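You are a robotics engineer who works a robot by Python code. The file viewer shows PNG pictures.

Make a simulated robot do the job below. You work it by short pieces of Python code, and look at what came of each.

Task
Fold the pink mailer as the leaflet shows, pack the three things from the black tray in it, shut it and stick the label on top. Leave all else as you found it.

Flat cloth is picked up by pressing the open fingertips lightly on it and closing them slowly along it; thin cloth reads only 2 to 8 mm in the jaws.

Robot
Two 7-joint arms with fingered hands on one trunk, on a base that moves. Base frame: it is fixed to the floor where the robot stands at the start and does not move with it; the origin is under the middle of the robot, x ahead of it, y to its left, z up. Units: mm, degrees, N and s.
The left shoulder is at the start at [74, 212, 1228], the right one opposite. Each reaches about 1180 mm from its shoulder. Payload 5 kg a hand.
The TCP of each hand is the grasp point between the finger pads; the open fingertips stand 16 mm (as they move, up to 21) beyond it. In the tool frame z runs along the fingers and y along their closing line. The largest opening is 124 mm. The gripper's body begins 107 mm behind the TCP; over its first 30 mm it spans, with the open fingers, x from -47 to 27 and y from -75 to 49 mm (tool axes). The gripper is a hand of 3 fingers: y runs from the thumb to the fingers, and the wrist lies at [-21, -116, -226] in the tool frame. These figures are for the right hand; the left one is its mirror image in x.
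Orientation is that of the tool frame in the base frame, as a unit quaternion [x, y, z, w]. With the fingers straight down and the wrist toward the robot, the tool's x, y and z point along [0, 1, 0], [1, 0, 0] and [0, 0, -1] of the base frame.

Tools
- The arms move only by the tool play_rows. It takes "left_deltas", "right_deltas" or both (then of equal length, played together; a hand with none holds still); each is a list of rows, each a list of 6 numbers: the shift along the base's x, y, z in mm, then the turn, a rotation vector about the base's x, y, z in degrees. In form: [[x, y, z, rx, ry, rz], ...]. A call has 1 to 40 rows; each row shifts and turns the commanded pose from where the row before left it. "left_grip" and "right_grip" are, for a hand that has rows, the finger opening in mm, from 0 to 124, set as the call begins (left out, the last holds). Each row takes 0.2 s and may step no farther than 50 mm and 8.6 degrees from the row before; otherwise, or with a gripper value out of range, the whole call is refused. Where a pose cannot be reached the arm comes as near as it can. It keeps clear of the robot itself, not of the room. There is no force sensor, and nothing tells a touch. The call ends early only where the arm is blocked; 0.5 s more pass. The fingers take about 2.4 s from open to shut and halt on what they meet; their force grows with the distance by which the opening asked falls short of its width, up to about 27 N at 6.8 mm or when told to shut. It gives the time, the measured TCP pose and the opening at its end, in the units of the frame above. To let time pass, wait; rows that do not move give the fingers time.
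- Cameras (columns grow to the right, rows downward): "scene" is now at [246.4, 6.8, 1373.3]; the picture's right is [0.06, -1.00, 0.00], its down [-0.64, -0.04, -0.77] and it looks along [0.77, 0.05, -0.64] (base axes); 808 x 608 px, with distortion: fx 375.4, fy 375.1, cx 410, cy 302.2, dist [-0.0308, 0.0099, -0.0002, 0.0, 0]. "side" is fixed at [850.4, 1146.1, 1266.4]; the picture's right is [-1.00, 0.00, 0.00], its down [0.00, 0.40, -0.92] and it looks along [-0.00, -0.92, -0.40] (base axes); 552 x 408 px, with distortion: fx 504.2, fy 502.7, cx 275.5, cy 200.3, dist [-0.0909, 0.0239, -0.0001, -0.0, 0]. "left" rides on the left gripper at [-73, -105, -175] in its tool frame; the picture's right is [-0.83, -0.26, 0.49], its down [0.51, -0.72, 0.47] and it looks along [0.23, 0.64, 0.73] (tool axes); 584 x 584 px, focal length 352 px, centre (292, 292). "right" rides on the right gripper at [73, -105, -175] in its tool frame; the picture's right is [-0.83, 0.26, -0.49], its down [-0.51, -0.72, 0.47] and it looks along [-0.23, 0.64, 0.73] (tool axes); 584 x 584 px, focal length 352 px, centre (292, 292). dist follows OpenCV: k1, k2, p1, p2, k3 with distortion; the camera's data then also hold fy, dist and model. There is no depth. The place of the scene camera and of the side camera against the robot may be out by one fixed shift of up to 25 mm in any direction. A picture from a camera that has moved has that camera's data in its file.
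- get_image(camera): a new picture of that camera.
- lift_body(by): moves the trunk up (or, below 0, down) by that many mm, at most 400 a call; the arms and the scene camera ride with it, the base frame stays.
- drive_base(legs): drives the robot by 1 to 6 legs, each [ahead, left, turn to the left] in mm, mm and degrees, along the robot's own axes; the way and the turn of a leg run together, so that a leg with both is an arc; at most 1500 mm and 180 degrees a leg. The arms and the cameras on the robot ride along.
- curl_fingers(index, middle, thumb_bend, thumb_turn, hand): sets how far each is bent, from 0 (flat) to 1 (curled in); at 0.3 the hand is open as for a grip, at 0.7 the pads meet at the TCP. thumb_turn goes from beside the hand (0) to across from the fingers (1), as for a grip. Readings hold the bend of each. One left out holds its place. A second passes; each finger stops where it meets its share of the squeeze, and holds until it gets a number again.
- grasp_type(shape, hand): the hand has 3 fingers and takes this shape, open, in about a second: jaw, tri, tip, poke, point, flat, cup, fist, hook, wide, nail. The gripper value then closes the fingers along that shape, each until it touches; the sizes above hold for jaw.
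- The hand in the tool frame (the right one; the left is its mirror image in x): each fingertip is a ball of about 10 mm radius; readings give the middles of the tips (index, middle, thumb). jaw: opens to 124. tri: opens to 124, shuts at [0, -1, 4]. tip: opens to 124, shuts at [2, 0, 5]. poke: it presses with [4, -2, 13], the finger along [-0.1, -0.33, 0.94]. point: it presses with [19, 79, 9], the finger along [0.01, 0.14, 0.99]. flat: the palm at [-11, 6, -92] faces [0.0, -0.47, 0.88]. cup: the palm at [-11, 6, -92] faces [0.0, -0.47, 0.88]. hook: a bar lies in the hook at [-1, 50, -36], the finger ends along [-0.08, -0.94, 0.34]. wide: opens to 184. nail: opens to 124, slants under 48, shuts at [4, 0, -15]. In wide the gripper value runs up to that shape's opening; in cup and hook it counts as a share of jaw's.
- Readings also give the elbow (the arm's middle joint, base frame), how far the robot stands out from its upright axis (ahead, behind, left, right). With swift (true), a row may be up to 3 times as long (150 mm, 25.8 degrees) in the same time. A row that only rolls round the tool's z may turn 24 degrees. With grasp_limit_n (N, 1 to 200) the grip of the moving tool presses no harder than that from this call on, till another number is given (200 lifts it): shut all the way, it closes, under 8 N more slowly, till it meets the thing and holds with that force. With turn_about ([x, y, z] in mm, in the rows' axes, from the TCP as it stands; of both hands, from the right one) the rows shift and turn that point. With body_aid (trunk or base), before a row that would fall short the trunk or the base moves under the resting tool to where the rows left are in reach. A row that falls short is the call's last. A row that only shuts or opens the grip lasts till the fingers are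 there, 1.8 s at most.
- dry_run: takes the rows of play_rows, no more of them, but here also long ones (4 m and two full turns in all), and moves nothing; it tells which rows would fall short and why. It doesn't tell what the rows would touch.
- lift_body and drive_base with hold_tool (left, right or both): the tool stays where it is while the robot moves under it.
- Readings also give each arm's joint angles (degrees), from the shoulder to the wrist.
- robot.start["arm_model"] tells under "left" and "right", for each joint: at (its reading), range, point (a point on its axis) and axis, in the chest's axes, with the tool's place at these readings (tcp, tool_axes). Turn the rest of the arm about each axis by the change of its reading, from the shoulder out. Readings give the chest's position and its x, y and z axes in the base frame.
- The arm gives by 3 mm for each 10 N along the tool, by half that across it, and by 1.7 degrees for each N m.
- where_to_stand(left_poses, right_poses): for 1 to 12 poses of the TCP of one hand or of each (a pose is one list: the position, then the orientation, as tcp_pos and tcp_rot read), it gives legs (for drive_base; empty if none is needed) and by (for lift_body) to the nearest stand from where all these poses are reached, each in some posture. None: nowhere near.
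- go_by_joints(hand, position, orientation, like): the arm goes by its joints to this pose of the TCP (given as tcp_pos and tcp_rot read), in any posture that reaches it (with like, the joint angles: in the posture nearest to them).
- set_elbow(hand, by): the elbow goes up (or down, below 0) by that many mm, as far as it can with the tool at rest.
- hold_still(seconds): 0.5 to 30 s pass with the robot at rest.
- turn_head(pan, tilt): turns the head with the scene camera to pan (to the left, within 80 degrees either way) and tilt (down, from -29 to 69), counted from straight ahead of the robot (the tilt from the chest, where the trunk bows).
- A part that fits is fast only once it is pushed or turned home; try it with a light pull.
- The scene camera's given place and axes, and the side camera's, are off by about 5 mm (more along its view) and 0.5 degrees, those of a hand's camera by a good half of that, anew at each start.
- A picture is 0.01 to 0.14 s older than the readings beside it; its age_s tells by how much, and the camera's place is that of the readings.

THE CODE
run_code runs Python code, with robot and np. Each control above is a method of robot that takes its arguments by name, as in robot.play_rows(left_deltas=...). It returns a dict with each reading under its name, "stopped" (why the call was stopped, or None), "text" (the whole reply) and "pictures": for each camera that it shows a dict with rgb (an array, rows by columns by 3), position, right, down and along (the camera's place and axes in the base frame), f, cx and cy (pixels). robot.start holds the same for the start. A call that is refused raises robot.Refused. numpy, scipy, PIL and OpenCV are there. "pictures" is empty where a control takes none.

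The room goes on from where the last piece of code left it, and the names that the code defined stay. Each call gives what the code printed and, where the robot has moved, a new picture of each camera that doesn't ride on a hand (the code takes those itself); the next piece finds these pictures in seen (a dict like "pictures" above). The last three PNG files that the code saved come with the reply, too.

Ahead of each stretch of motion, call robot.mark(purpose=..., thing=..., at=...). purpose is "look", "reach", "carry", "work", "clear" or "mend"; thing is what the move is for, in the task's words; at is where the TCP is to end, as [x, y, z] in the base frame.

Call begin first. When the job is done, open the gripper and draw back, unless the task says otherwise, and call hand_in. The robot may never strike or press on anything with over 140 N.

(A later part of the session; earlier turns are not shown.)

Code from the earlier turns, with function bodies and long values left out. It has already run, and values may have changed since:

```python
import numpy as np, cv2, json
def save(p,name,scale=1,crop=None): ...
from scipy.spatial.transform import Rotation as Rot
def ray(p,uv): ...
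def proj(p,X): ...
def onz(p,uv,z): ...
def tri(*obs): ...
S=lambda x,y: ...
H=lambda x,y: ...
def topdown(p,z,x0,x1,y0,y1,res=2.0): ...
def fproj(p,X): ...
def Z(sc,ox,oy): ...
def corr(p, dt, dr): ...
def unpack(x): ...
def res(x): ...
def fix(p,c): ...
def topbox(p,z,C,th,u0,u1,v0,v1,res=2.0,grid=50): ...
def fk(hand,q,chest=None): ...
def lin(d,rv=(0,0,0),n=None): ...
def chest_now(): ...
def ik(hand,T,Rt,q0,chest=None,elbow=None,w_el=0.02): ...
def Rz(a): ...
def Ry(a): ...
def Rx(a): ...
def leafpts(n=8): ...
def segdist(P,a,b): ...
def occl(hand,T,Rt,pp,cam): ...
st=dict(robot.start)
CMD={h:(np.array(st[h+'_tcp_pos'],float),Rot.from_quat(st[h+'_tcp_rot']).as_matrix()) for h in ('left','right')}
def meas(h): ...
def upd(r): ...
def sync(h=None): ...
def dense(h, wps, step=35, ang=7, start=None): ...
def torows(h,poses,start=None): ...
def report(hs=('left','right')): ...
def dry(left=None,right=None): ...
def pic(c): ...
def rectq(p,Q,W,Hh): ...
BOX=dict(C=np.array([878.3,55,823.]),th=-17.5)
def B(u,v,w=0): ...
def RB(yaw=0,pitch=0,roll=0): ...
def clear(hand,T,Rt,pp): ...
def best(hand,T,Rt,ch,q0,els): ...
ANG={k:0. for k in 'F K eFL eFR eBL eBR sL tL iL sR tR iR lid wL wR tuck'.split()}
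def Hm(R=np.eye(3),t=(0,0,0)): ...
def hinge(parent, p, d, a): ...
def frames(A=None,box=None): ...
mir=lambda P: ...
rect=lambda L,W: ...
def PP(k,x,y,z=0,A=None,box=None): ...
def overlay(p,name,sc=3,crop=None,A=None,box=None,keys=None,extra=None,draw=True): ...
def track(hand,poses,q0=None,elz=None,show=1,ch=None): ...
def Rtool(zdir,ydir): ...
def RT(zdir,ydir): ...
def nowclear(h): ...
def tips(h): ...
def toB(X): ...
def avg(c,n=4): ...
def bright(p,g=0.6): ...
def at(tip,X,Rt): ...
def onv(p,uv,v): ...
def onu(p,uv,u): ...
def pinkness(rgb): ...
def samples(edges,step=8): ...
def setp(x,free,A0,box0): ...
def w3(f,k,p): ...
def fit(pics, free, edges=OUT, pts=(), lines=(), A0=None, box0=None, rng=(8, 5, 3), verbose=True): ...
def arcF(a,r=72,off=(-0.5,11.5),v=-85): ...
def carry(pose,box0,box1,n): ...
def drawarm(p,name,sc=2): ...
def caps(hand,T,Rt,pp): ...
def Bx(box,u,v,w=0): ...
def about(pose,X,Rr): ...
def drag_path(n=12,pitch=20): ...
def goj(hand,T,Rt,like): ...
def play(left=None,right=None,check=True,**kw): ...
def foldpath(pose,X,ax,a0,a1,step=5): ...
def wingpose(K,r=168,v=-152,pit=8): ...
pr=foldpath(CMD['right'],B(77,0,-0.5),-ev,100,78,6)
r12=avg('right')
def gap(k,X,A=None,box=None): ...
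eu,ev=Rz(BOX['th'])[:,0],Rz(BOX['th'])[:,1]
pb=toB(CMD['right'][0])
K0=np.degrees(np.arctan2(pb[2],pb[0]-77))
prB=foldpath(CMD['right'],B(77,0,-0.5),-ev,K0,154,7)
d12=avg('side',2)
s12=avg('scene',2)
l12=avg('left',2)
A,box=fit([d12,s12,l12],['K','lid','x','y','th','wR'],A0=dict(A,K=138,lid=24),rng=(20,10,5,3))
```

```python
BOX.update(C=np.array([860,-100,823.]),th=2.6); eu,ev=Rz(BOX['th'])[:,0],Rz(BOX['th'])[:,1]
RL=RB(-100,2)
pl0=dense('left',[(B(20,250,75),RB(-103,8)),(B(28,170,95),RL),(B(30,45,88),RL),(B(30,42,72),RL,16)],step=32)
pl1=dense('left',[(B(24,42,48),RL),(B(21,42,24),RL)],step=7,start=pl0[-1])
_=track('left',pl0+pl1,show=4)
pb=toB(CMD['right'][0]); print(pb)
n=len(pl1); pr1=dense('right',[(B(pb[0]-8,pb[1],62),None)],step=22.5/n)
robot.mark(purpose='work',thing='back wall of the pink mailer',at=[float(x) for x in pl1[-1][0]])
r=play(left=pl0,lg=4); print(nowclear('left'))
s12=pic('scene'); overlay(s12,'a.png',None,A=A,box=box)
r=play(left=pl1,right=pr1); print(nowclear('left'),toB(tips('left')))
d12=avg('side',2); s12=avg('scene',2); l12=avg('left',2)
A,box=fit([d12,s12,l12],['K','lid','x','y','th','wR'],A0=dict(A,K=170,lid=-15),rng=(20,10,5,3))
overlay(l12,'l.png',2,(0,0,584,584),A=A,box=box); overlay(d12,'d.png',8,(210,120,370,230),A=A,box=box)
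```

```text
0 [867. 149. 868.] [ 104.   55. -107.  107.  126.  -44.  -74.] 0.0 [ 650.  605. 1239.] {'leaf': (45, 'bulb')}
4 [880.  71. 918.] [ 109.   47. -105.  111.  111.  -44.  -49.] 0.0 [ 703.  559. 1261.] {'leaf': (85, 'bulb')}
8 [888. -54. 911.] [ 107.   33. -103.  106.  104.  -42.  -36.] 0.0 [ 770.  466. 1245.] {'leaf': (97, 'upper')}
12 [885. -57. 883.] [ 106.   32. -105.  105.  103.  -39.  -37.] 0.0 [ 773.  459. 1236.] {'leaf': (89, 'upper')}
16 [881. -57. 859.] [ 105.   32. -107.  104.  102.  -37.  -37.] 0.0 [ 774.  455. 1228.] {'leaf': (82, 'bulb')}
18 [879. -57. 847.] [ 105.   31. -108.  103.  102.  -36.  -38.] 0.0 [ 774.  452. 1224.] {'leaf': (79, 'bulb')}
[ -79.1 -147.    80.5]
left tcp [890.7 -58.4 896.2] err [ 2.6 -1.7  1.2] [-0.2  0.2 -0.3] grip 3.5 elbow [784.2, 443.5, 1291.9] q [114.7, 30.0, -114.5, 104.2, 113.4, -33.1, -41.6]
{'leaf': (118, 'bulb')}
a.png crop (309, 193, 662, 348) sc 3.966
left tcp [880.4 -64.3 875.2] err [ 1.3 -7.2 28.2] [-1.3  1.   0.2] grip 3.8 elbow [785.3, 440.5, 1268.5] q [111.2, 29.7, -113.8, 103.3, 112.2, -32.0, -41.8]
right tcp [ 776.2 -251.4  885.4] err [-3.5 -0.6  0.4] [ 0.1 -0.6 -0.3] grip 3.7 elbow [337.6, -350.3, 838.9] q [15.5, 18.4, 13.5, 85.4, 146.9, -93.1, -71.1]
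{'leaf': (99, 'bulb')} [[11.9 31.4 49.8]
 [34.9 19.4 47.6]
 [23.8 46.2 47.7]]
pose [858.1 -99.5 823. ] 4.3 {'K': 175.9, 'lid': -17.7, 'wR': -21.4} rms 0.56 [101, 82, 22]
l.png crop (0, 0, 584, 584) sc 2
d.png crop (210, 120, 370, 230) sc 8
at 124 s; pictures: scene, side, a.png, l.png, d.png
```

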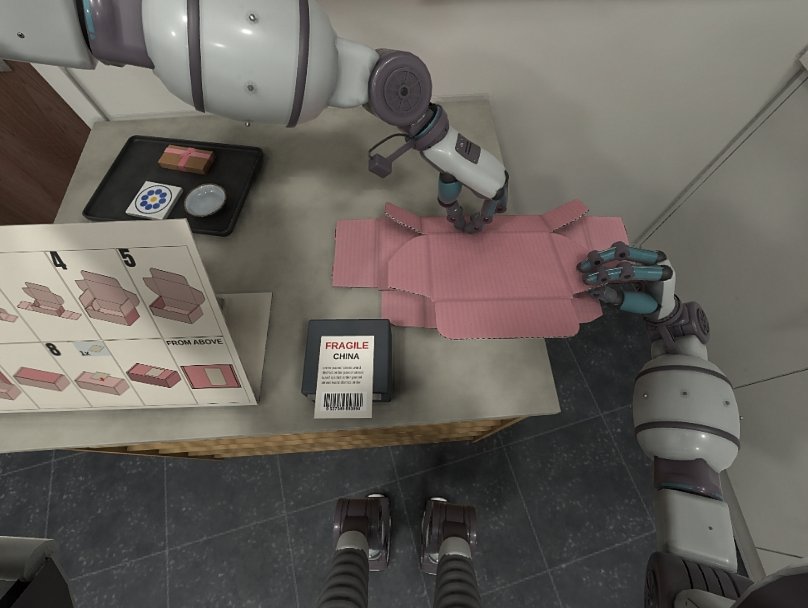

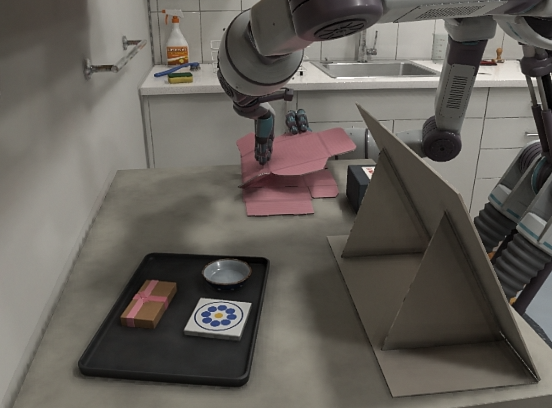

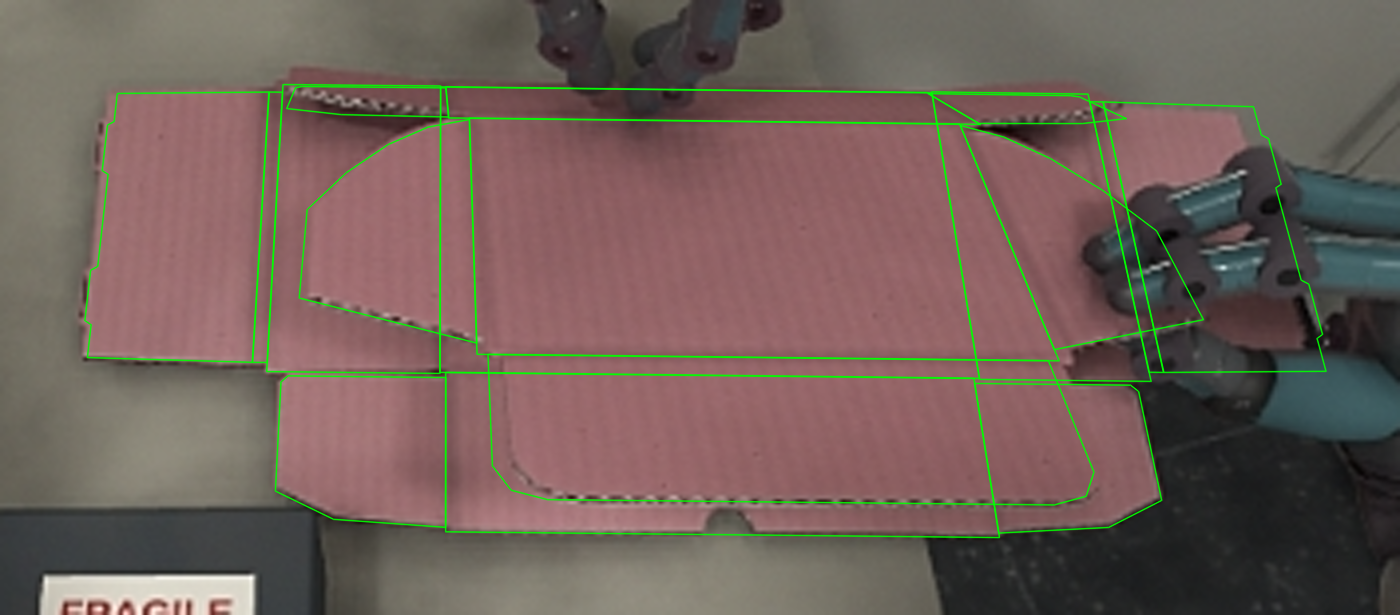

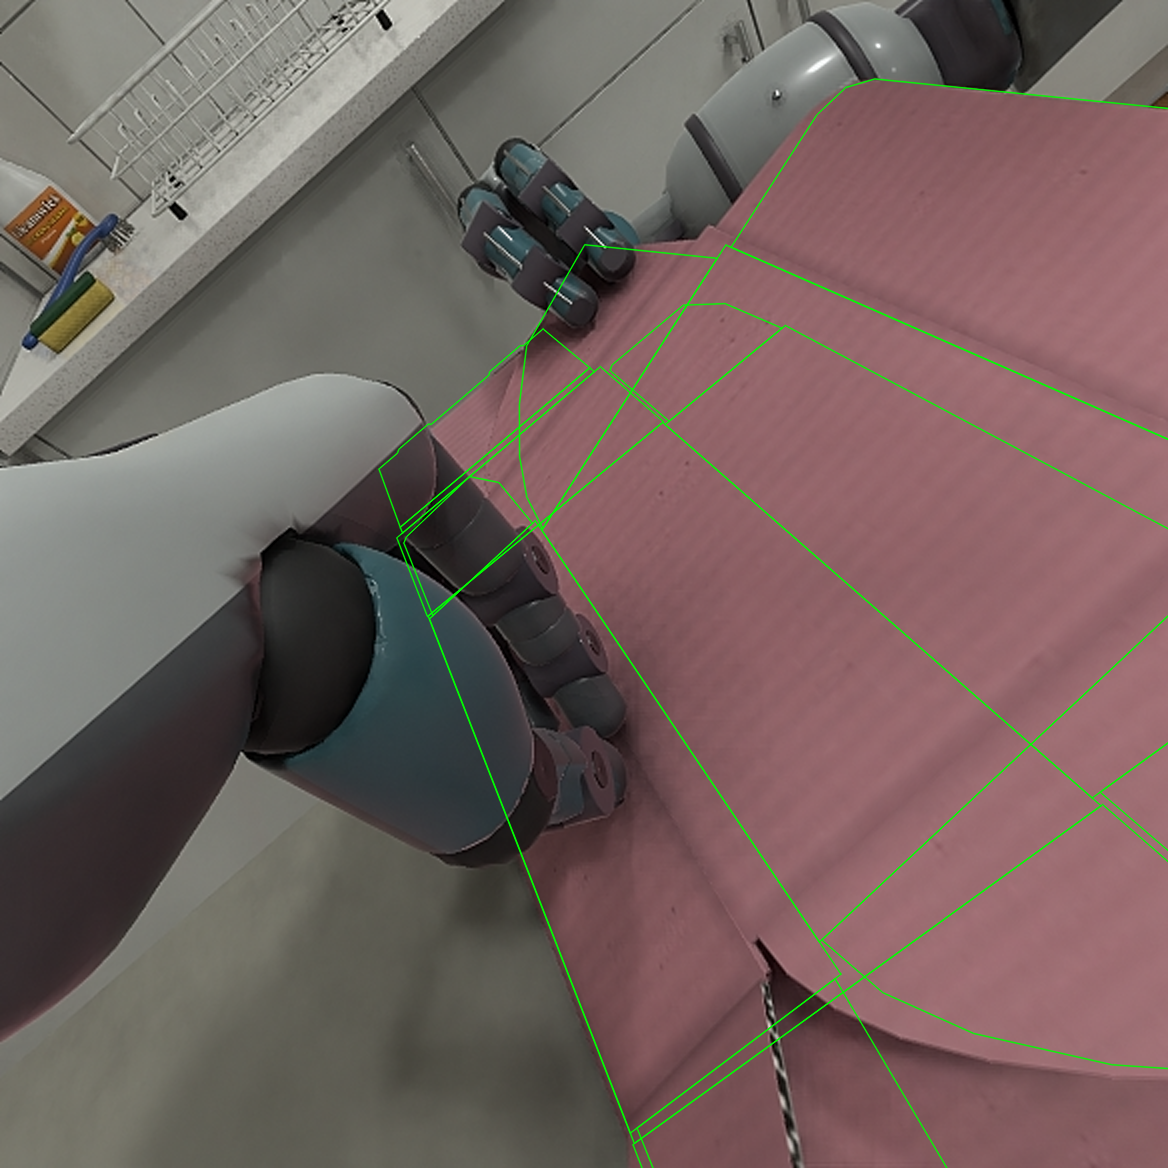

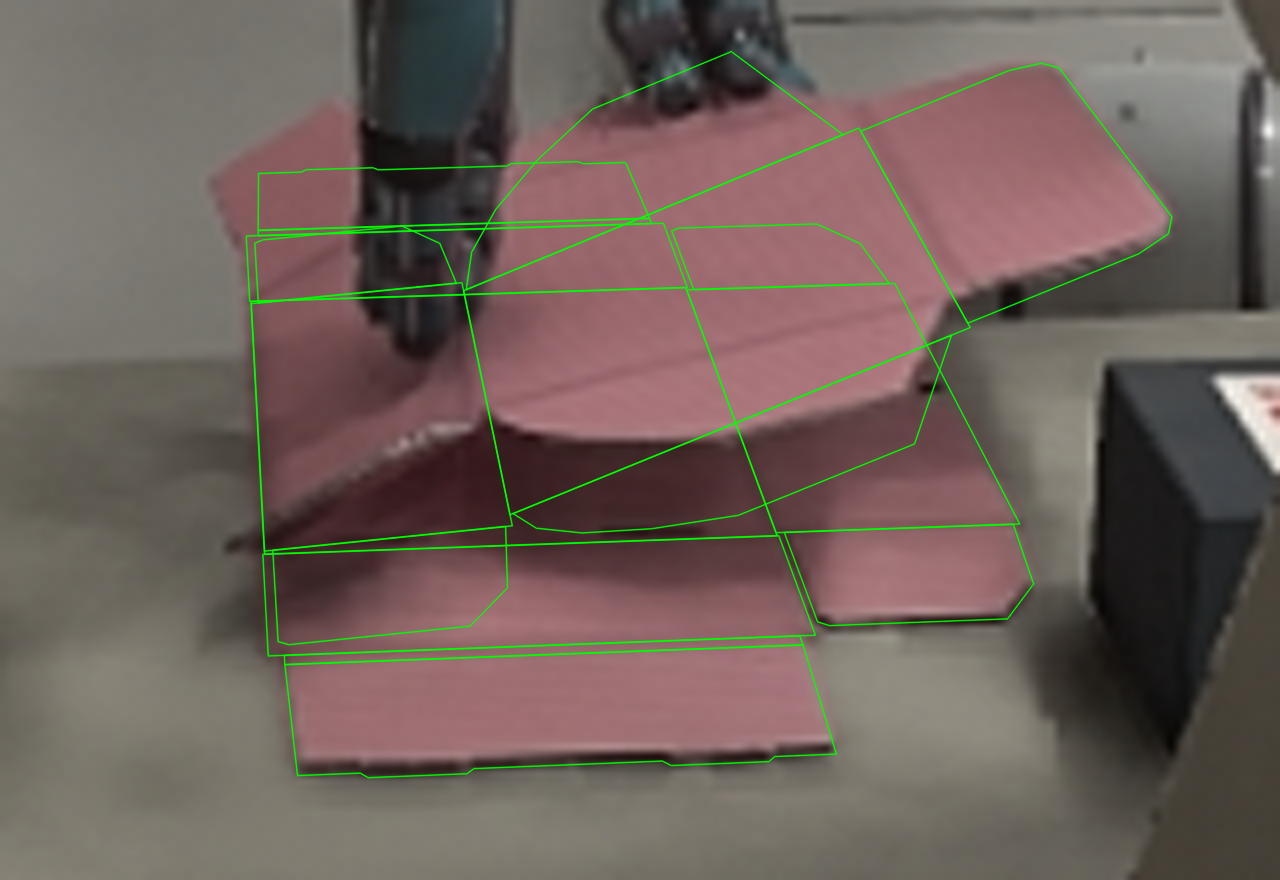

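```python
A150=dict(ANG,K=150,lid=13,eBL=-35,eBR=-35,wR=0)
A_,box_=fit([d12,s12,l12],['K','lid','x','y','th','wR','eBL','eBR'],A0=A150,rng=(20,10,5,3)); overlay(s12,'a.png',None,A=A_,box=box_)
robot.mark(purpose='clear',thing='back wall of the pink mailer',at=[float(x) for x in B(20,250,75)])
pl=dense('left',[(B(24,42,55),RL,16),(B(30,45,90),RL,12)])
pr=[CMD['right']]*2+dense('right',[(B(pb[0],pb[1],pb[2]),None)],step=7)
r=play(left=pl,right=pr)
d12=avg('side',2); s12=avg('scene',2); l12=avg('left',2)
A,box=fit([d12,s12,l12],['K','lid','x','y','th','wR','eBL','eBR'],A0=dict(A150,K=138,lid=23,eBL=-15,eBR=-15),rng=(20,10,5,3))
overlay(s12,'s.png',None,A=A,box=box); overlay(d12,'d.png',8,(210,120,370,230),A=A,box=box)
```

```text
pose [858.  -99.8 823. ] 4.3 {'K': 149.1, 'lid': 18.2, 'wR': 1.2, 'eBL': -24.7, 'eBR': -25.1} rms 0.42 [119, 93, 34]
a.png crop (310, 180, 661, 358) sc 3.989
left tcp [888.6 -54.3 912.1] err [ 0.7 -0.6 -0.9] [-0.1  0.1  0.1] grip 3.9 elbow [780.1, 448.5, 1301.2] q [114.9, 30.8, -113.4, 105.1, 112.6, -34.4, -40.2]
right tcp [ 787.7 -249.2  905. ] err [0.1 1.2 1.5] [ 0.1 -0.2 -0.2] grip 3.0 elbow [342.9, -351.8, 839.7] q [16.0, 18.5, 13.7, 87.5, 147.0, -91.0, -69.2]
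pose [861.5 -98.3 823. ] 3.91 {'K': 143.4, 'lid': 15.9, 'wR': 3.0, 'eBL': -20.5, 'eBR': -21.7} rms 0.61 [124, 107, 31]
s.png crop (310, 180, 660, 346) sc 4.0
d.png crop (210, 120, 370, 230) sc 8
at 126 s; pictures: scene, side, a.png, s.png, d.png
```

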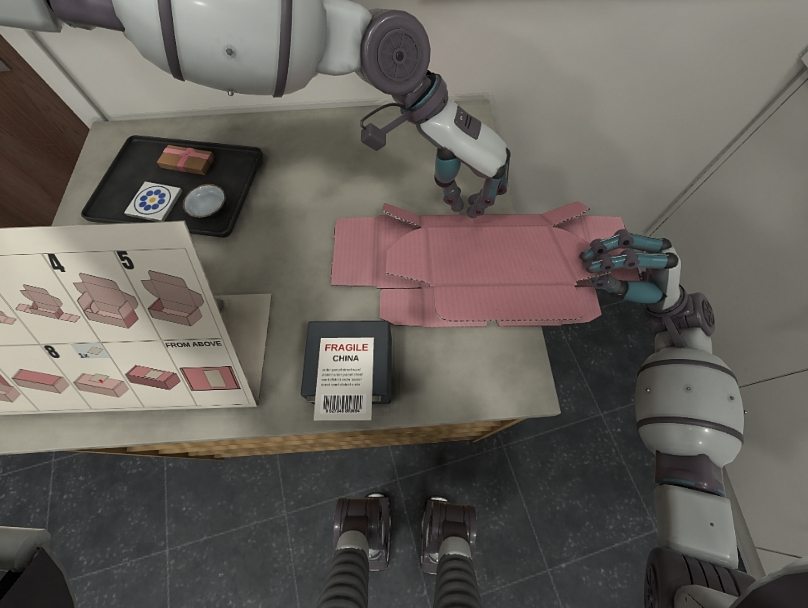

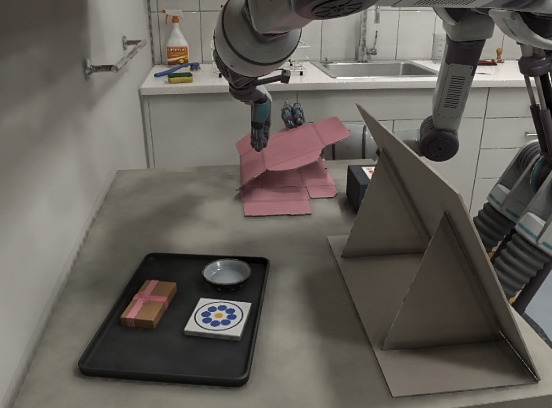

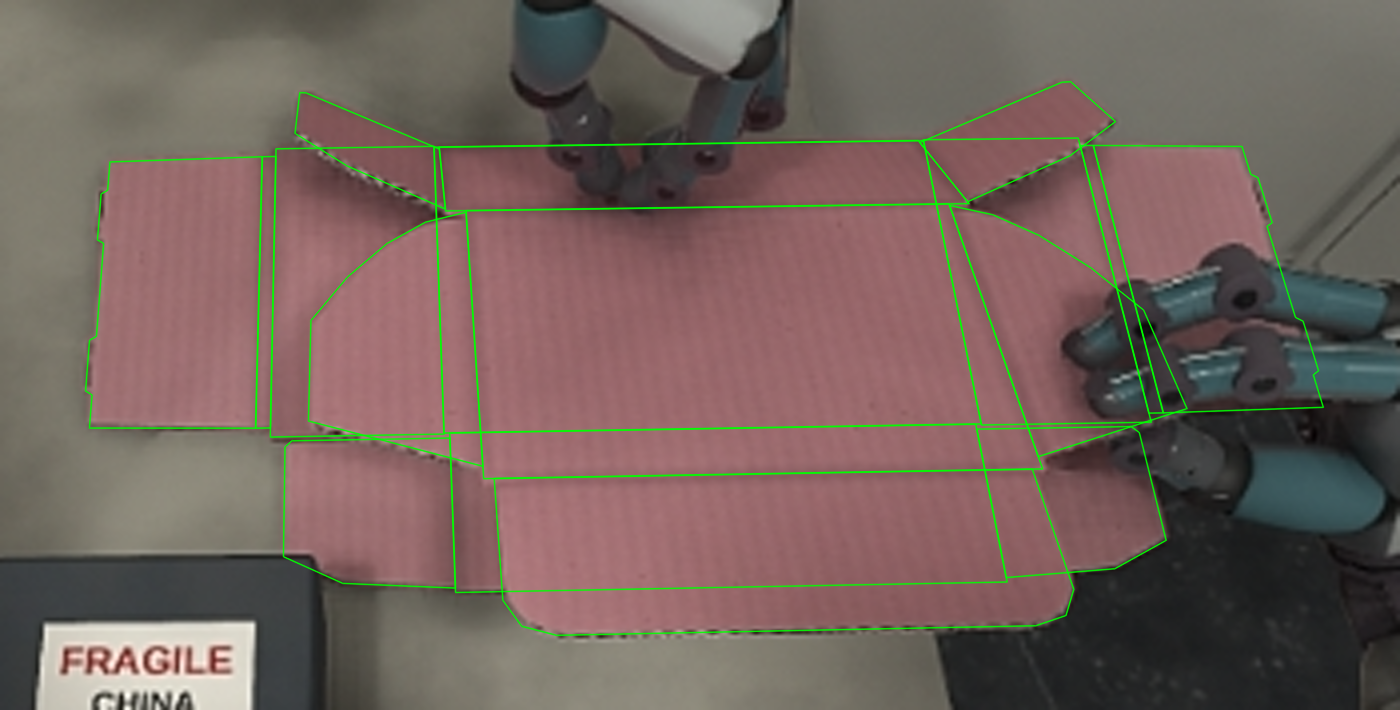

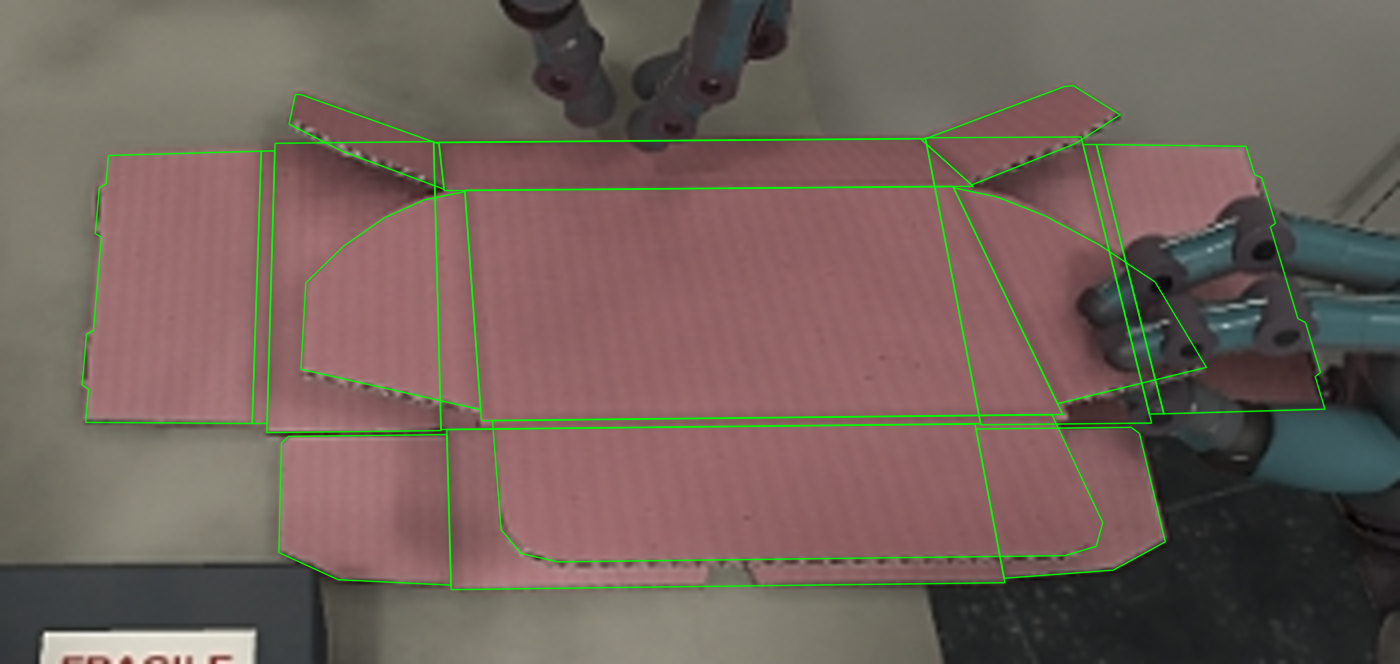

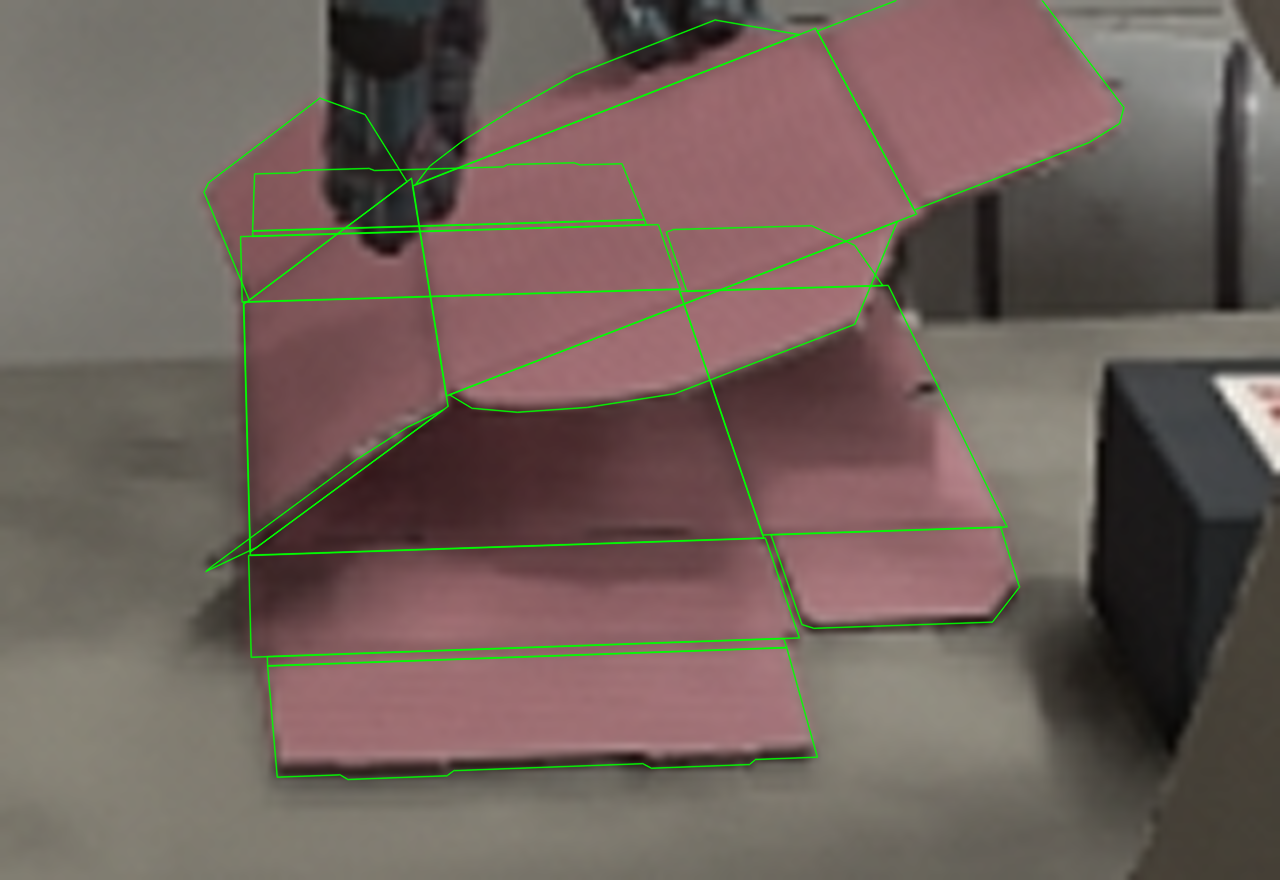

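```python
BOX.update(C=np.array([861.5,-98.5,823.]),th=3.9); eu,ev=Rz(BOX['th'])[:,0],Rz(BOX['th'])[:,1]
pl=dense('left',[(B(25,170,100),RB(-102,5)),(B(15,262,85),RB(-103,10))],step=40)
pb=toB(CMD['right'][0]); K0=np.degrees(np.arctan2(pb[2],pb[0]-77)); print(K0)
prB=foldpath(CMD['right'],B(77,0,-0.5),-ev,K0,84,7)
prB=[(p+np.array([4,-4,0])*(i+1)/len(prB),Rr) for i,(p,Rr) in enumerate(prB)]
_=track('left',pl,show=10)
robot.mark(purpose='work',thing='back wall of the pink mailer',at=[float(x) for x in prB[-1][0]])
r=play(left=pl,right=[CMD['right']]*5+prB); print(nowclear('left'))
d12=avg('side',2); s12=avg('scene',2); l12=avg('left',2); r12=avg('right',2)
A,box=fit([d12,s12,l12,r12],['K','lid','x','y','th','wR','eBL','eBR'],A0=dict(ANG,K=78,lid=10,eBL=-10,eBR=-10),rng=(25,15,10,5,3))
overlay(s12,'s.png',None,A=A,box=box)
```

```text
153.42847447158286
0 [885. -22. 916.] [ 116.   35. -114.  107.  115.  -34.  -44.] 0.0 [ 765.  479. 1303.] {'leaf': (112, 'bulb')}
6 [859. 164. 908.] [ 116.   57. -119.  110.  135.  -41.  -78.] 0.0 [ 641.  616. 1296.] {'leaf': (67, 'bulb')}
left tcp [861.4 162.7 906.1] err [ 2.8 -1.2 -1.9] [0.1 0.  0.2] grip 3.9 elbow [628.7, 621.5, 1253.1] q [106.7, 58.7, -106.3, 110.0, 126.8, -45.5, -72.0]
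right tcp [ 974.7 -243.7 1000.8] err [ 3.2 -1.6 -0.9] [ 0.2 -0.1  0.1] grip 3.0 elbow [423.7, -557.9, 989.2] q [28.2, 51.0, -12.2, 99.6, 135.4, -37.5, 3.5]
{'leaf': (50, 'bulb')}
pose [867.1 -99.9 823. ] 2.93 {'K': 78.7, 'lid': 9.0, 'wR': 0.5, 'eBL': -7.0, 'eBR': -19.3} rms 0.98 [79, 149, 50, 35]
s.png crop (310, 30, 661, 343) sc 3.834
at 130 s; pictures: scene, side, s.png
```

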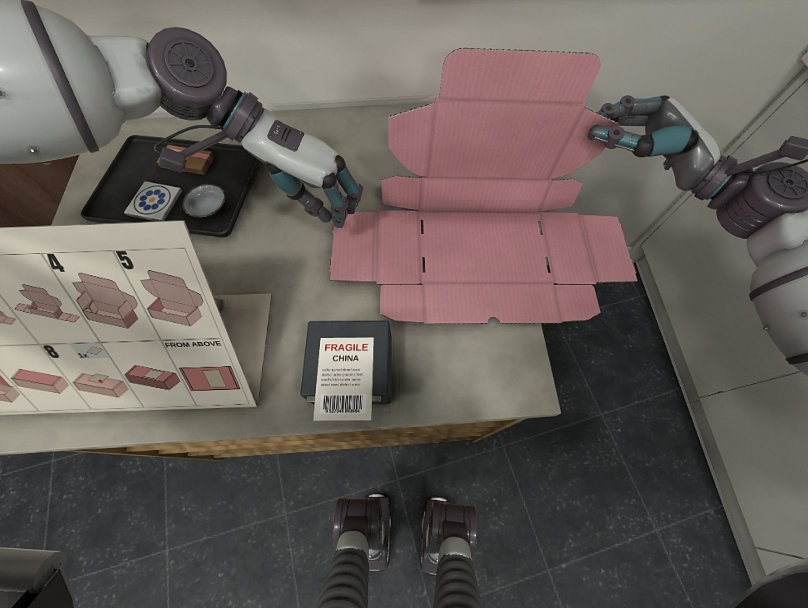

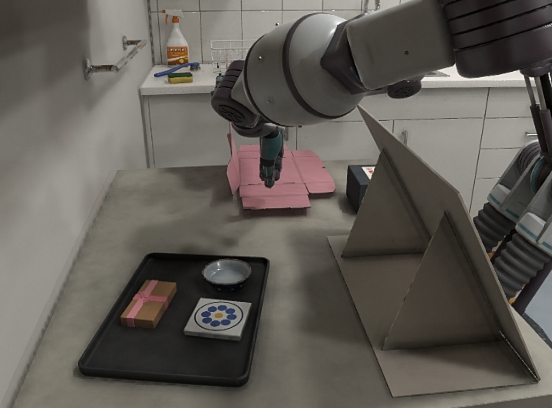

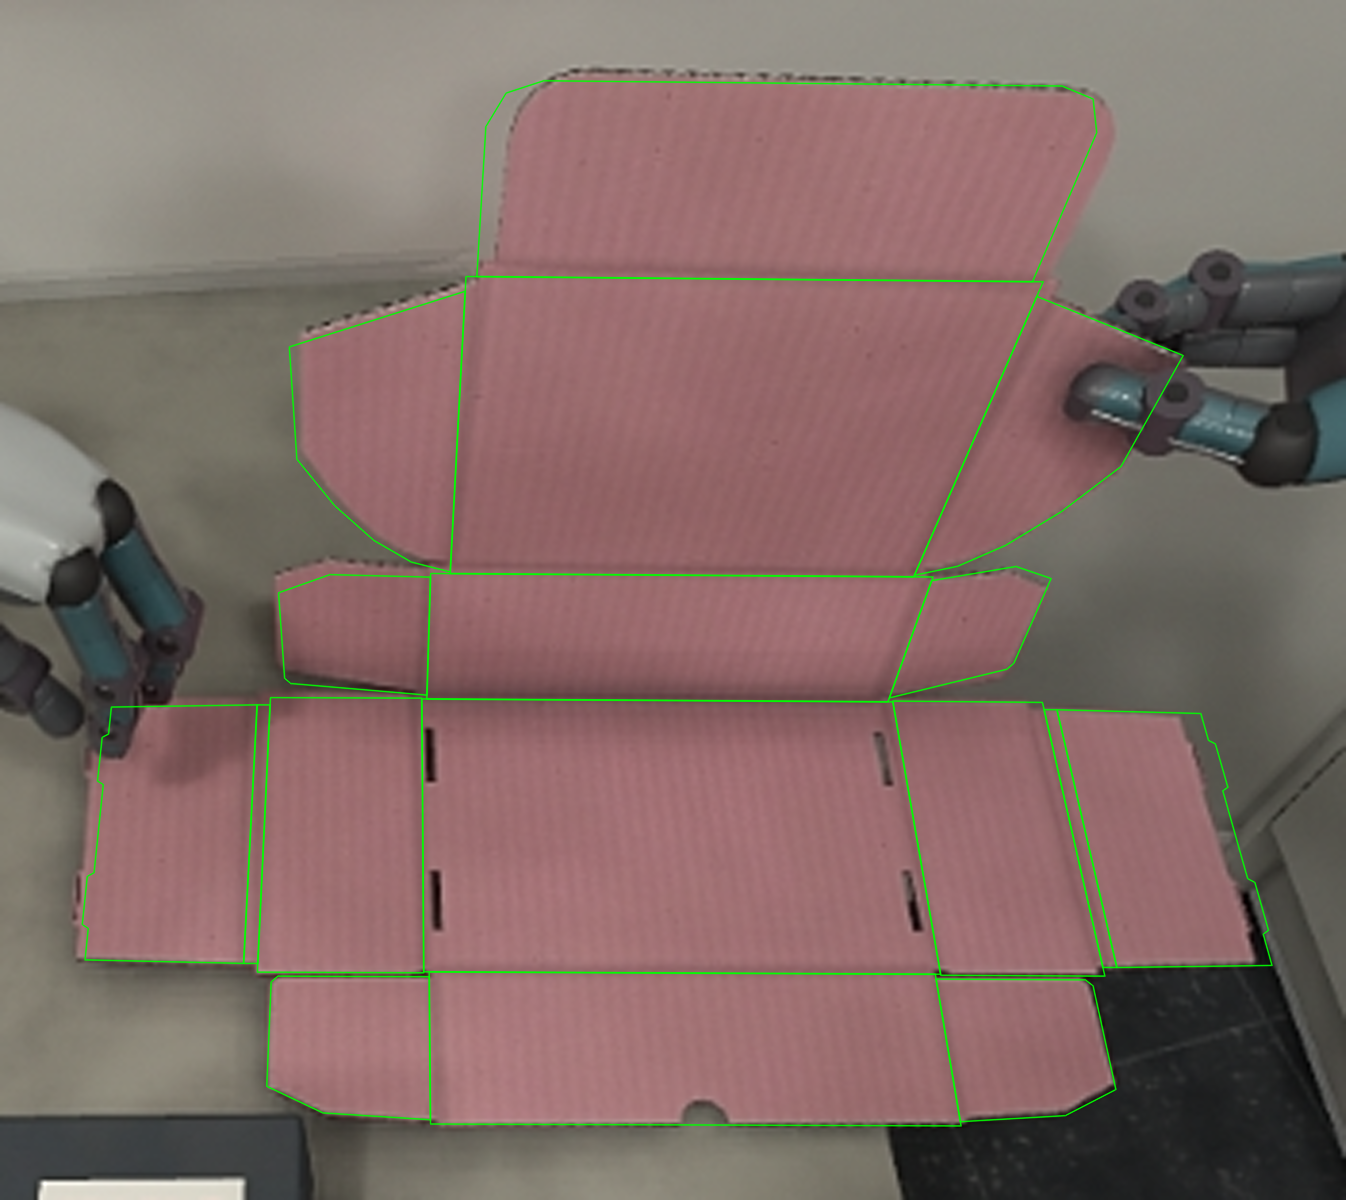

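```python
BOX.update(C=np.array([866,-99.5,823.]),th=3.2); eu,ev=Rz(BOX['th'])[:,0],Rz(BOX['th'])[:,1]
RH=Rot.from_rotvec(ev*np.radians(-5)).as_matrix()@RB(-92)
print(RH[:,2].round(2))
pl=dense('left',[(B(22,90,50),RH),(B(24,62,28),RH),(B(24,62,12),RH,4)],step=32)
pr=dense('right',[(CMD['right'][0]+[0,0,4],None)],step=2)
_=track('left',pl,show=4)
robot.mark(purpose='reach',thing='floor of the pink mailer',at=[float(x) for x in pl[-1][0]])
r=play(left=pl,right=pr,lg=60); print(nowclear('left'),toB(tips('left')))
robot.mark(purpose='clear',thing='lid wing of the pink mailer',at=[float(x) for x in B(0,-260,150)])
pb=toB(CMD['right'][0])
r=play(right=[CMD['right']]*4+dense('right',[(B(pb[0]+5,-225,pb[2]),None)],step=25),rg=70)
d12=avg('side',2); s12=avg('scene',2); l12=avg('left',2); r12=avg('right',2)
A,box=fit([d12,s12,l12,r12],['K','lid','x','y','th','wR','eBL','eBR'],A0=dict(ANG,K=76,lid=9,eBL=-10,eBR=-12),rng=(25,15,10,5,3))
overlay(s12,'s.png',None,A=A,box=box)
```

```text
[ 0.1  0.  -1. ]
0 [863. 135. 902.] [ 107.   56. -107.  112.  122.  -42.  -65.] 0.0 [ 646.  611. 1256.] {'leaf': (52, 'bulb')}
4 [879.  20. 879.] [ 108.   42. -109.  113.   92.  -34.  -28.] 0.0 [ 728.  529. 1251.] {'leaf': (61, 'bulb')}
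8 [887. -36. 847.] [ 105.   34. -109.  109.   81.  -34.  -16.] 0.0 [ 763.  475. 1229.] {'leaf': (58, 'bulb')}
11 [887. -36. 835.] [ 105.   34. -110.  108.   81.  -32.  -16.] 0.0 [ 764.  472. 1225.] {'leaf': (55, 'bulb')}
left tcp [888.2 -38.2 841. ] err [ 1.7 -1.9  6. ] [-0.6  0.1  0. ] grip 59.6 elbow [784.4, 440.8, 1300.5] q [116.5, 29.0, -124.4, 108.0, 87.8, -20.6, -14.7]
right tcp [ 972.1 -241.6 1004.4] err [ 0.6  0.5 -1.3] [ 0.1 -0.2  0.1] grip 3.4 elbow [425.8, -561.3, 990.2] q [28.2, 51.4, -12.2, 100.4, 135.2, -37.1, 4.0]
{'leaf': (84, 'bulb')} [[ 15.5  21.8  12.5]
 [ 41.   19.2  14.9]
 [ 27.6 101.   14.3]]
right tcp [ 981.1 -316.9 1004.2] err [ 0.3  1.5 -1.5] [-0.  -0.2  0.1] grip 68.3 elbow [422.4, -567.5, 1000.8] q [28.1, 52.5, -7.5, 92.7, 139.0, -45.9, 0.9]
pose [ 868.3 -100.3  823. ] 2.11 {'K': 78.3, 'lid': 10.1, 'wR': 0.6, 'eBL': -14.4, 'eBR': -13.1} rms 0.63 [148, 170, 66, 49]
s.png crop (311, 30, 661, 343) sc 3.834
at 137 s; pictures: scene, side, s.png
```

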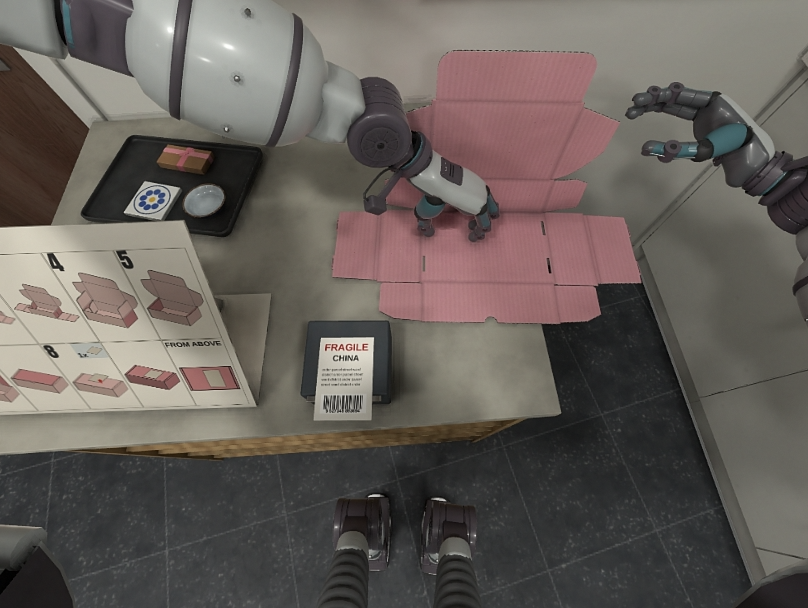

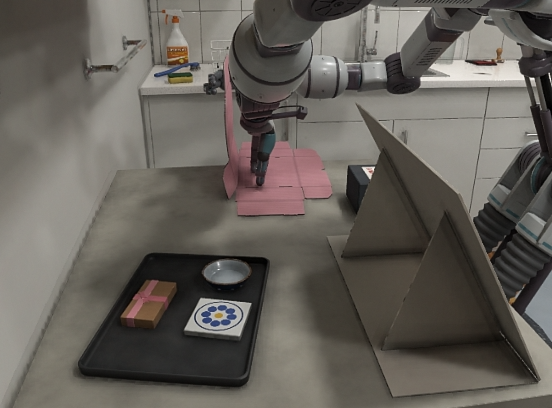

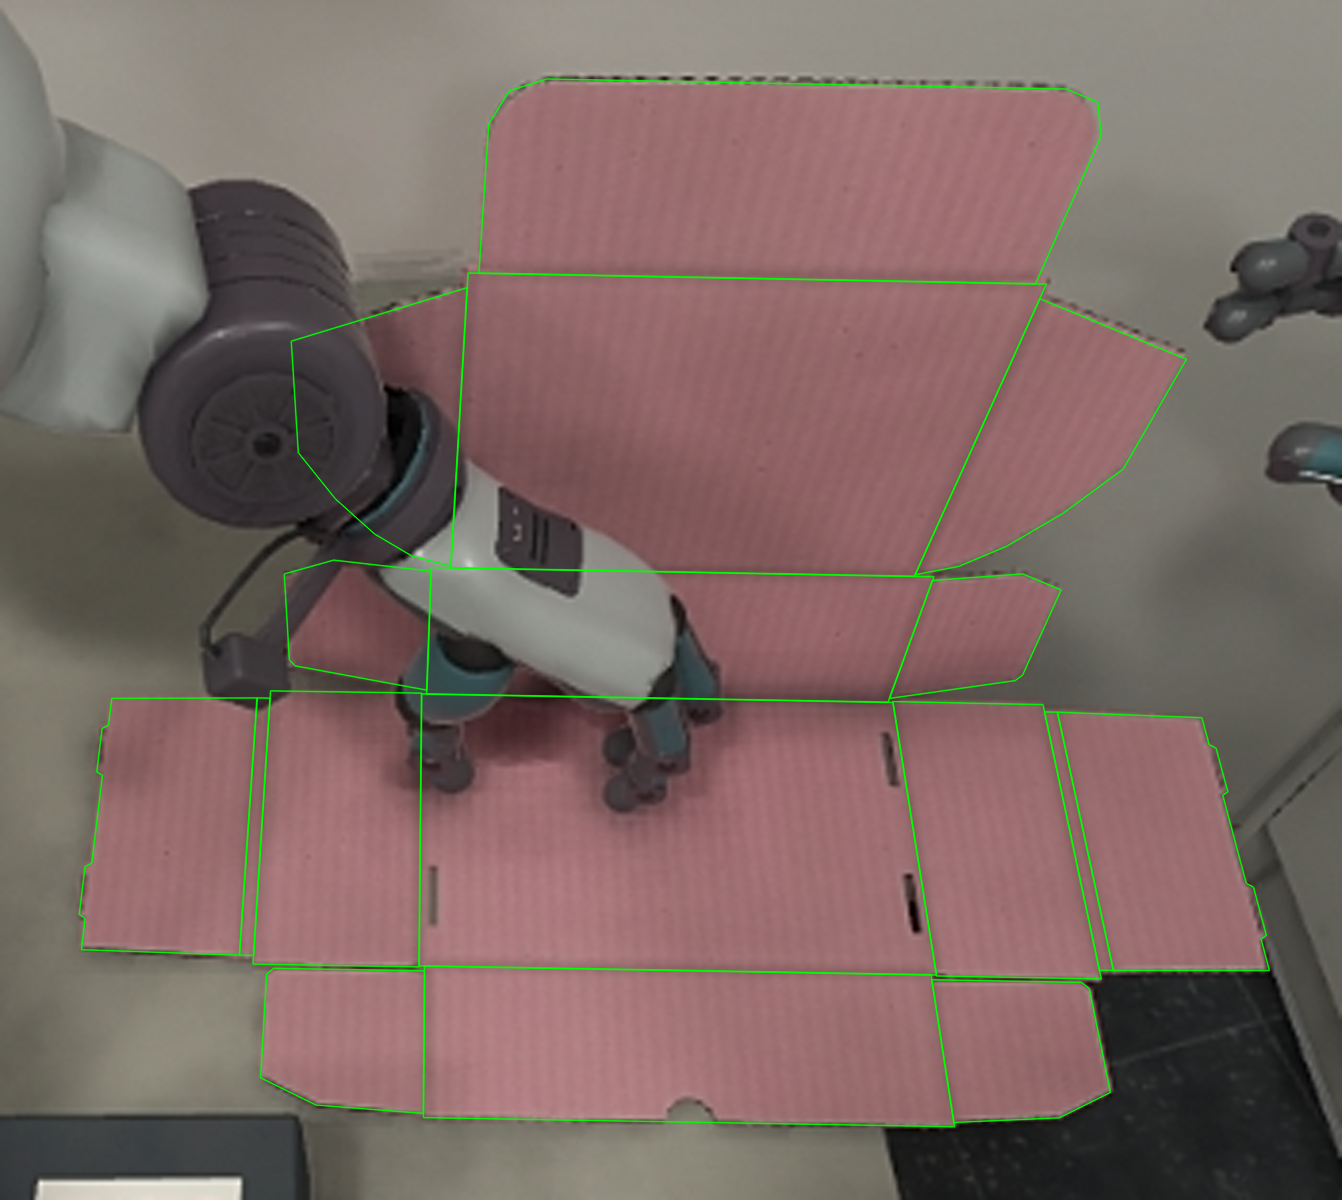

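```python
BOX.update(C=np.array([868.3,-100.3,823.]),th=2.1); eu,ev=Rz(BOX['th'])[:,0],Rz(BOX['th'])[:,1]
ANG.update(K=78.3,lid=10.1,eBL=-14,eBR=-13)
f=lambda x,y:(311+(x+.5)/3.834-.5,30+(y+.5)/3.834-.5)
print(toB(onz(s12,f(886,1130),820.5)),toB(onz(s12,f(901,1198),820.5)),toB(onz(s12,(560,413),820.5)),toB(onz(s12,(492,99),820.5)))
R1=RB(25,22); thR=np.array([3.3,-31.5,-15.6])
def thumbF(a,r=59,v=-104,Rr=None):
    a_=np.radians(a); return at(thR,B(-77-r*np.cos(a_)-12.5*np.sin(a_),v,r*np.sin(a_)-12.5*np.cos(a_)),R1 if Rr is None else Rr)
Rm=Rot.from_rotvec(Rot.from_matrix(R1@CMD['right'][1].T).as_rotvec()*.45).as_matrix()@CMD['right'][1]
pr0=dense('right',[(B(-20,-240,140),Rm),at(thR,B(-180,-128,50),R1)],step=35,ang=8)
pr1=dense('right',[at(thR,B(-182,-127,-17),R1),at(thR,B(-138,-105,-17),R1)+(12,)],step=20,start=pr0[-1])
pr2=[thumbF(a) for a in range(0,146,8)]
_=track('right',pr0+pr1+pr2,show=4); dry(right=pr0+pr1)
```

```text
[-152.8  -86.8   -2.5] [-183.9  -89.4   -2.5] [-297.2  -97.1   -2.5] [401.2 -43.8  -2.5]
0 [ 956. -323.  997.] [ 23.  54.  -4.  97. 134. -46.  -1.] 0.0 [ 399. -579. 1011.] {}
4 [ 857. -341.  963.] [  1.  56.  16. 113. 114. -44.  -9.] 0.0 [ 297. -597. 1041.] {}
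8 [ 770. -261.  901.] [-14.  53.  16. 135.  65. -34.   3.] 0.0 [ 219. -583. 1048.] {}
12 [ 725. -221.  837.] [-17.  47.   4. 140.  29. -33.  10.] 0.0 [ 179. -547. 1021.] {}
16 [ 741. -211.  803.] [-13.  46.  -2. 136.  26. -31.  11.] 0.0 [ 197. -539.  999.] {}
20 [ 769. -196.  808.] [ -6.  45.  -6. 135.  25. -35.  12.] 0.0 [ 229. -532.  977.] {}
24 [ 771. -196.  841.] [ -5.  46.  -3. 138.  28. -39.  12.] 0.0 [ 234. -536.  979.] {}
28 [ 791. -195.  868.] [ -1.  46.  -3. 139.  30. -43.  12.] 0.0 [ 259. -537.  972.] {}
32 [ 822. -194.  880.] [  5.  46.  -5. 137.  33. -46.  12.] 0.0 [ 294. -535.  961.] {}
36 [ 854. -193.  875.] [ 11.  45.  -8. 133.  34. -47.  11.] 0.0 [ 325. -530.  952.] {}
38 [ 868. -193.  865.] [ 13.  45. -10. 131.  34. -46.  10.] 0.0 [ 336. -527.  948.] {}
every row is in reach
right fingertips at the last pose, as now bent (base frame): [[801.0, -170.0, 815.0], [812.0, -193.0, 815.0], [730.0, -217.0, 783.0]]
at 137 s; pictures: scene, side
```

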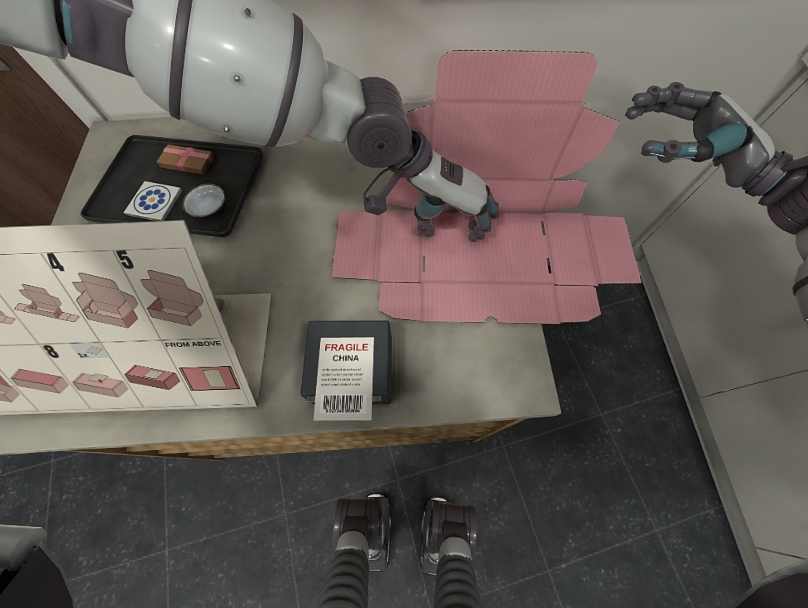

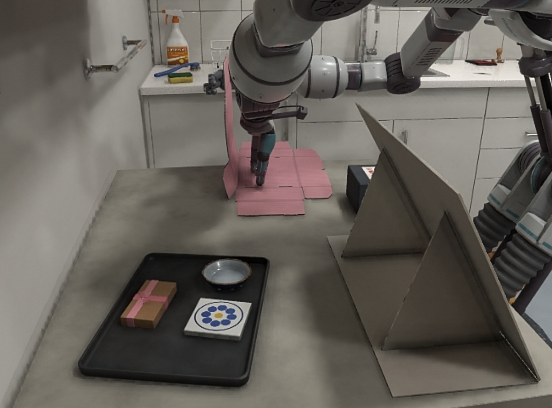

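```python
robot.mark(purpose='reach',thing='front wall of the pink mailer',at=[float(x) for x in pr1[-1][0]])
r=upd(robot.grasp_type(shape='nail',hand='right'))
r=play(right=pr0,rg=40); print(st['right_fingertips'])
r=upd(robot.curl_fingers(index=0.97,middle=0.97,hand='right')); print(st['right_fingertips'])
r=play(right=pr1[:4]); print(st['right_fingertips'],toB(tips('right')))
overlay(bright(pic('right')),'r.png',2,(0,0,584,584),extra=tips('right'))
overlay(bright(pic('side')),'d.png',8,(280,100,400,200),extra=tips('right'))
```

```text
right tcp [ 727.6 -222.5  871.4] err [ 1.8 -0.7  1.1] [-0.2 -0.1  0. ] grip 41.0 elbow [180.9, -558.9, 1026.4] q [-17.5, 48.3, 7.7, 143.6, 31.4, -36.3, 11.1]
[[2.7, 30.2, -13.5], [-12.3, -4.2, -55.9], [2.8, -30.9, -17.0]]
[[8.0, -4.4, -36.5], [-13.7, -11.5, -63.6], [2.8, -30.9, -17.0]]
right tcp [ 726.3 -221.2  802. ] err [ 2.5 -0.3 -1.3] [-0.2 -0.1  0. ] grip 36.8 elbow [176.7, -533.9, 1009.4] q [-16.7, 45.5, 1.3, 136.6, 28.3, -29.8, 7.5]
[[8.3, -11.7, -63.8], [-13.7, -11.5, -63.6], [2.8, -30.9, -17.0]] [[-181.4 -122.6   33.7]
 [-171.9 -142.4   33.7]
 [-179.3 -127.9  -16.8]]
r.png crop (0, 0, 584, 584) sc 2
d.png crop (280, 100, 400, 200) sc 8
at 144 s; pictures: scene, side, r.png, d.png
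```

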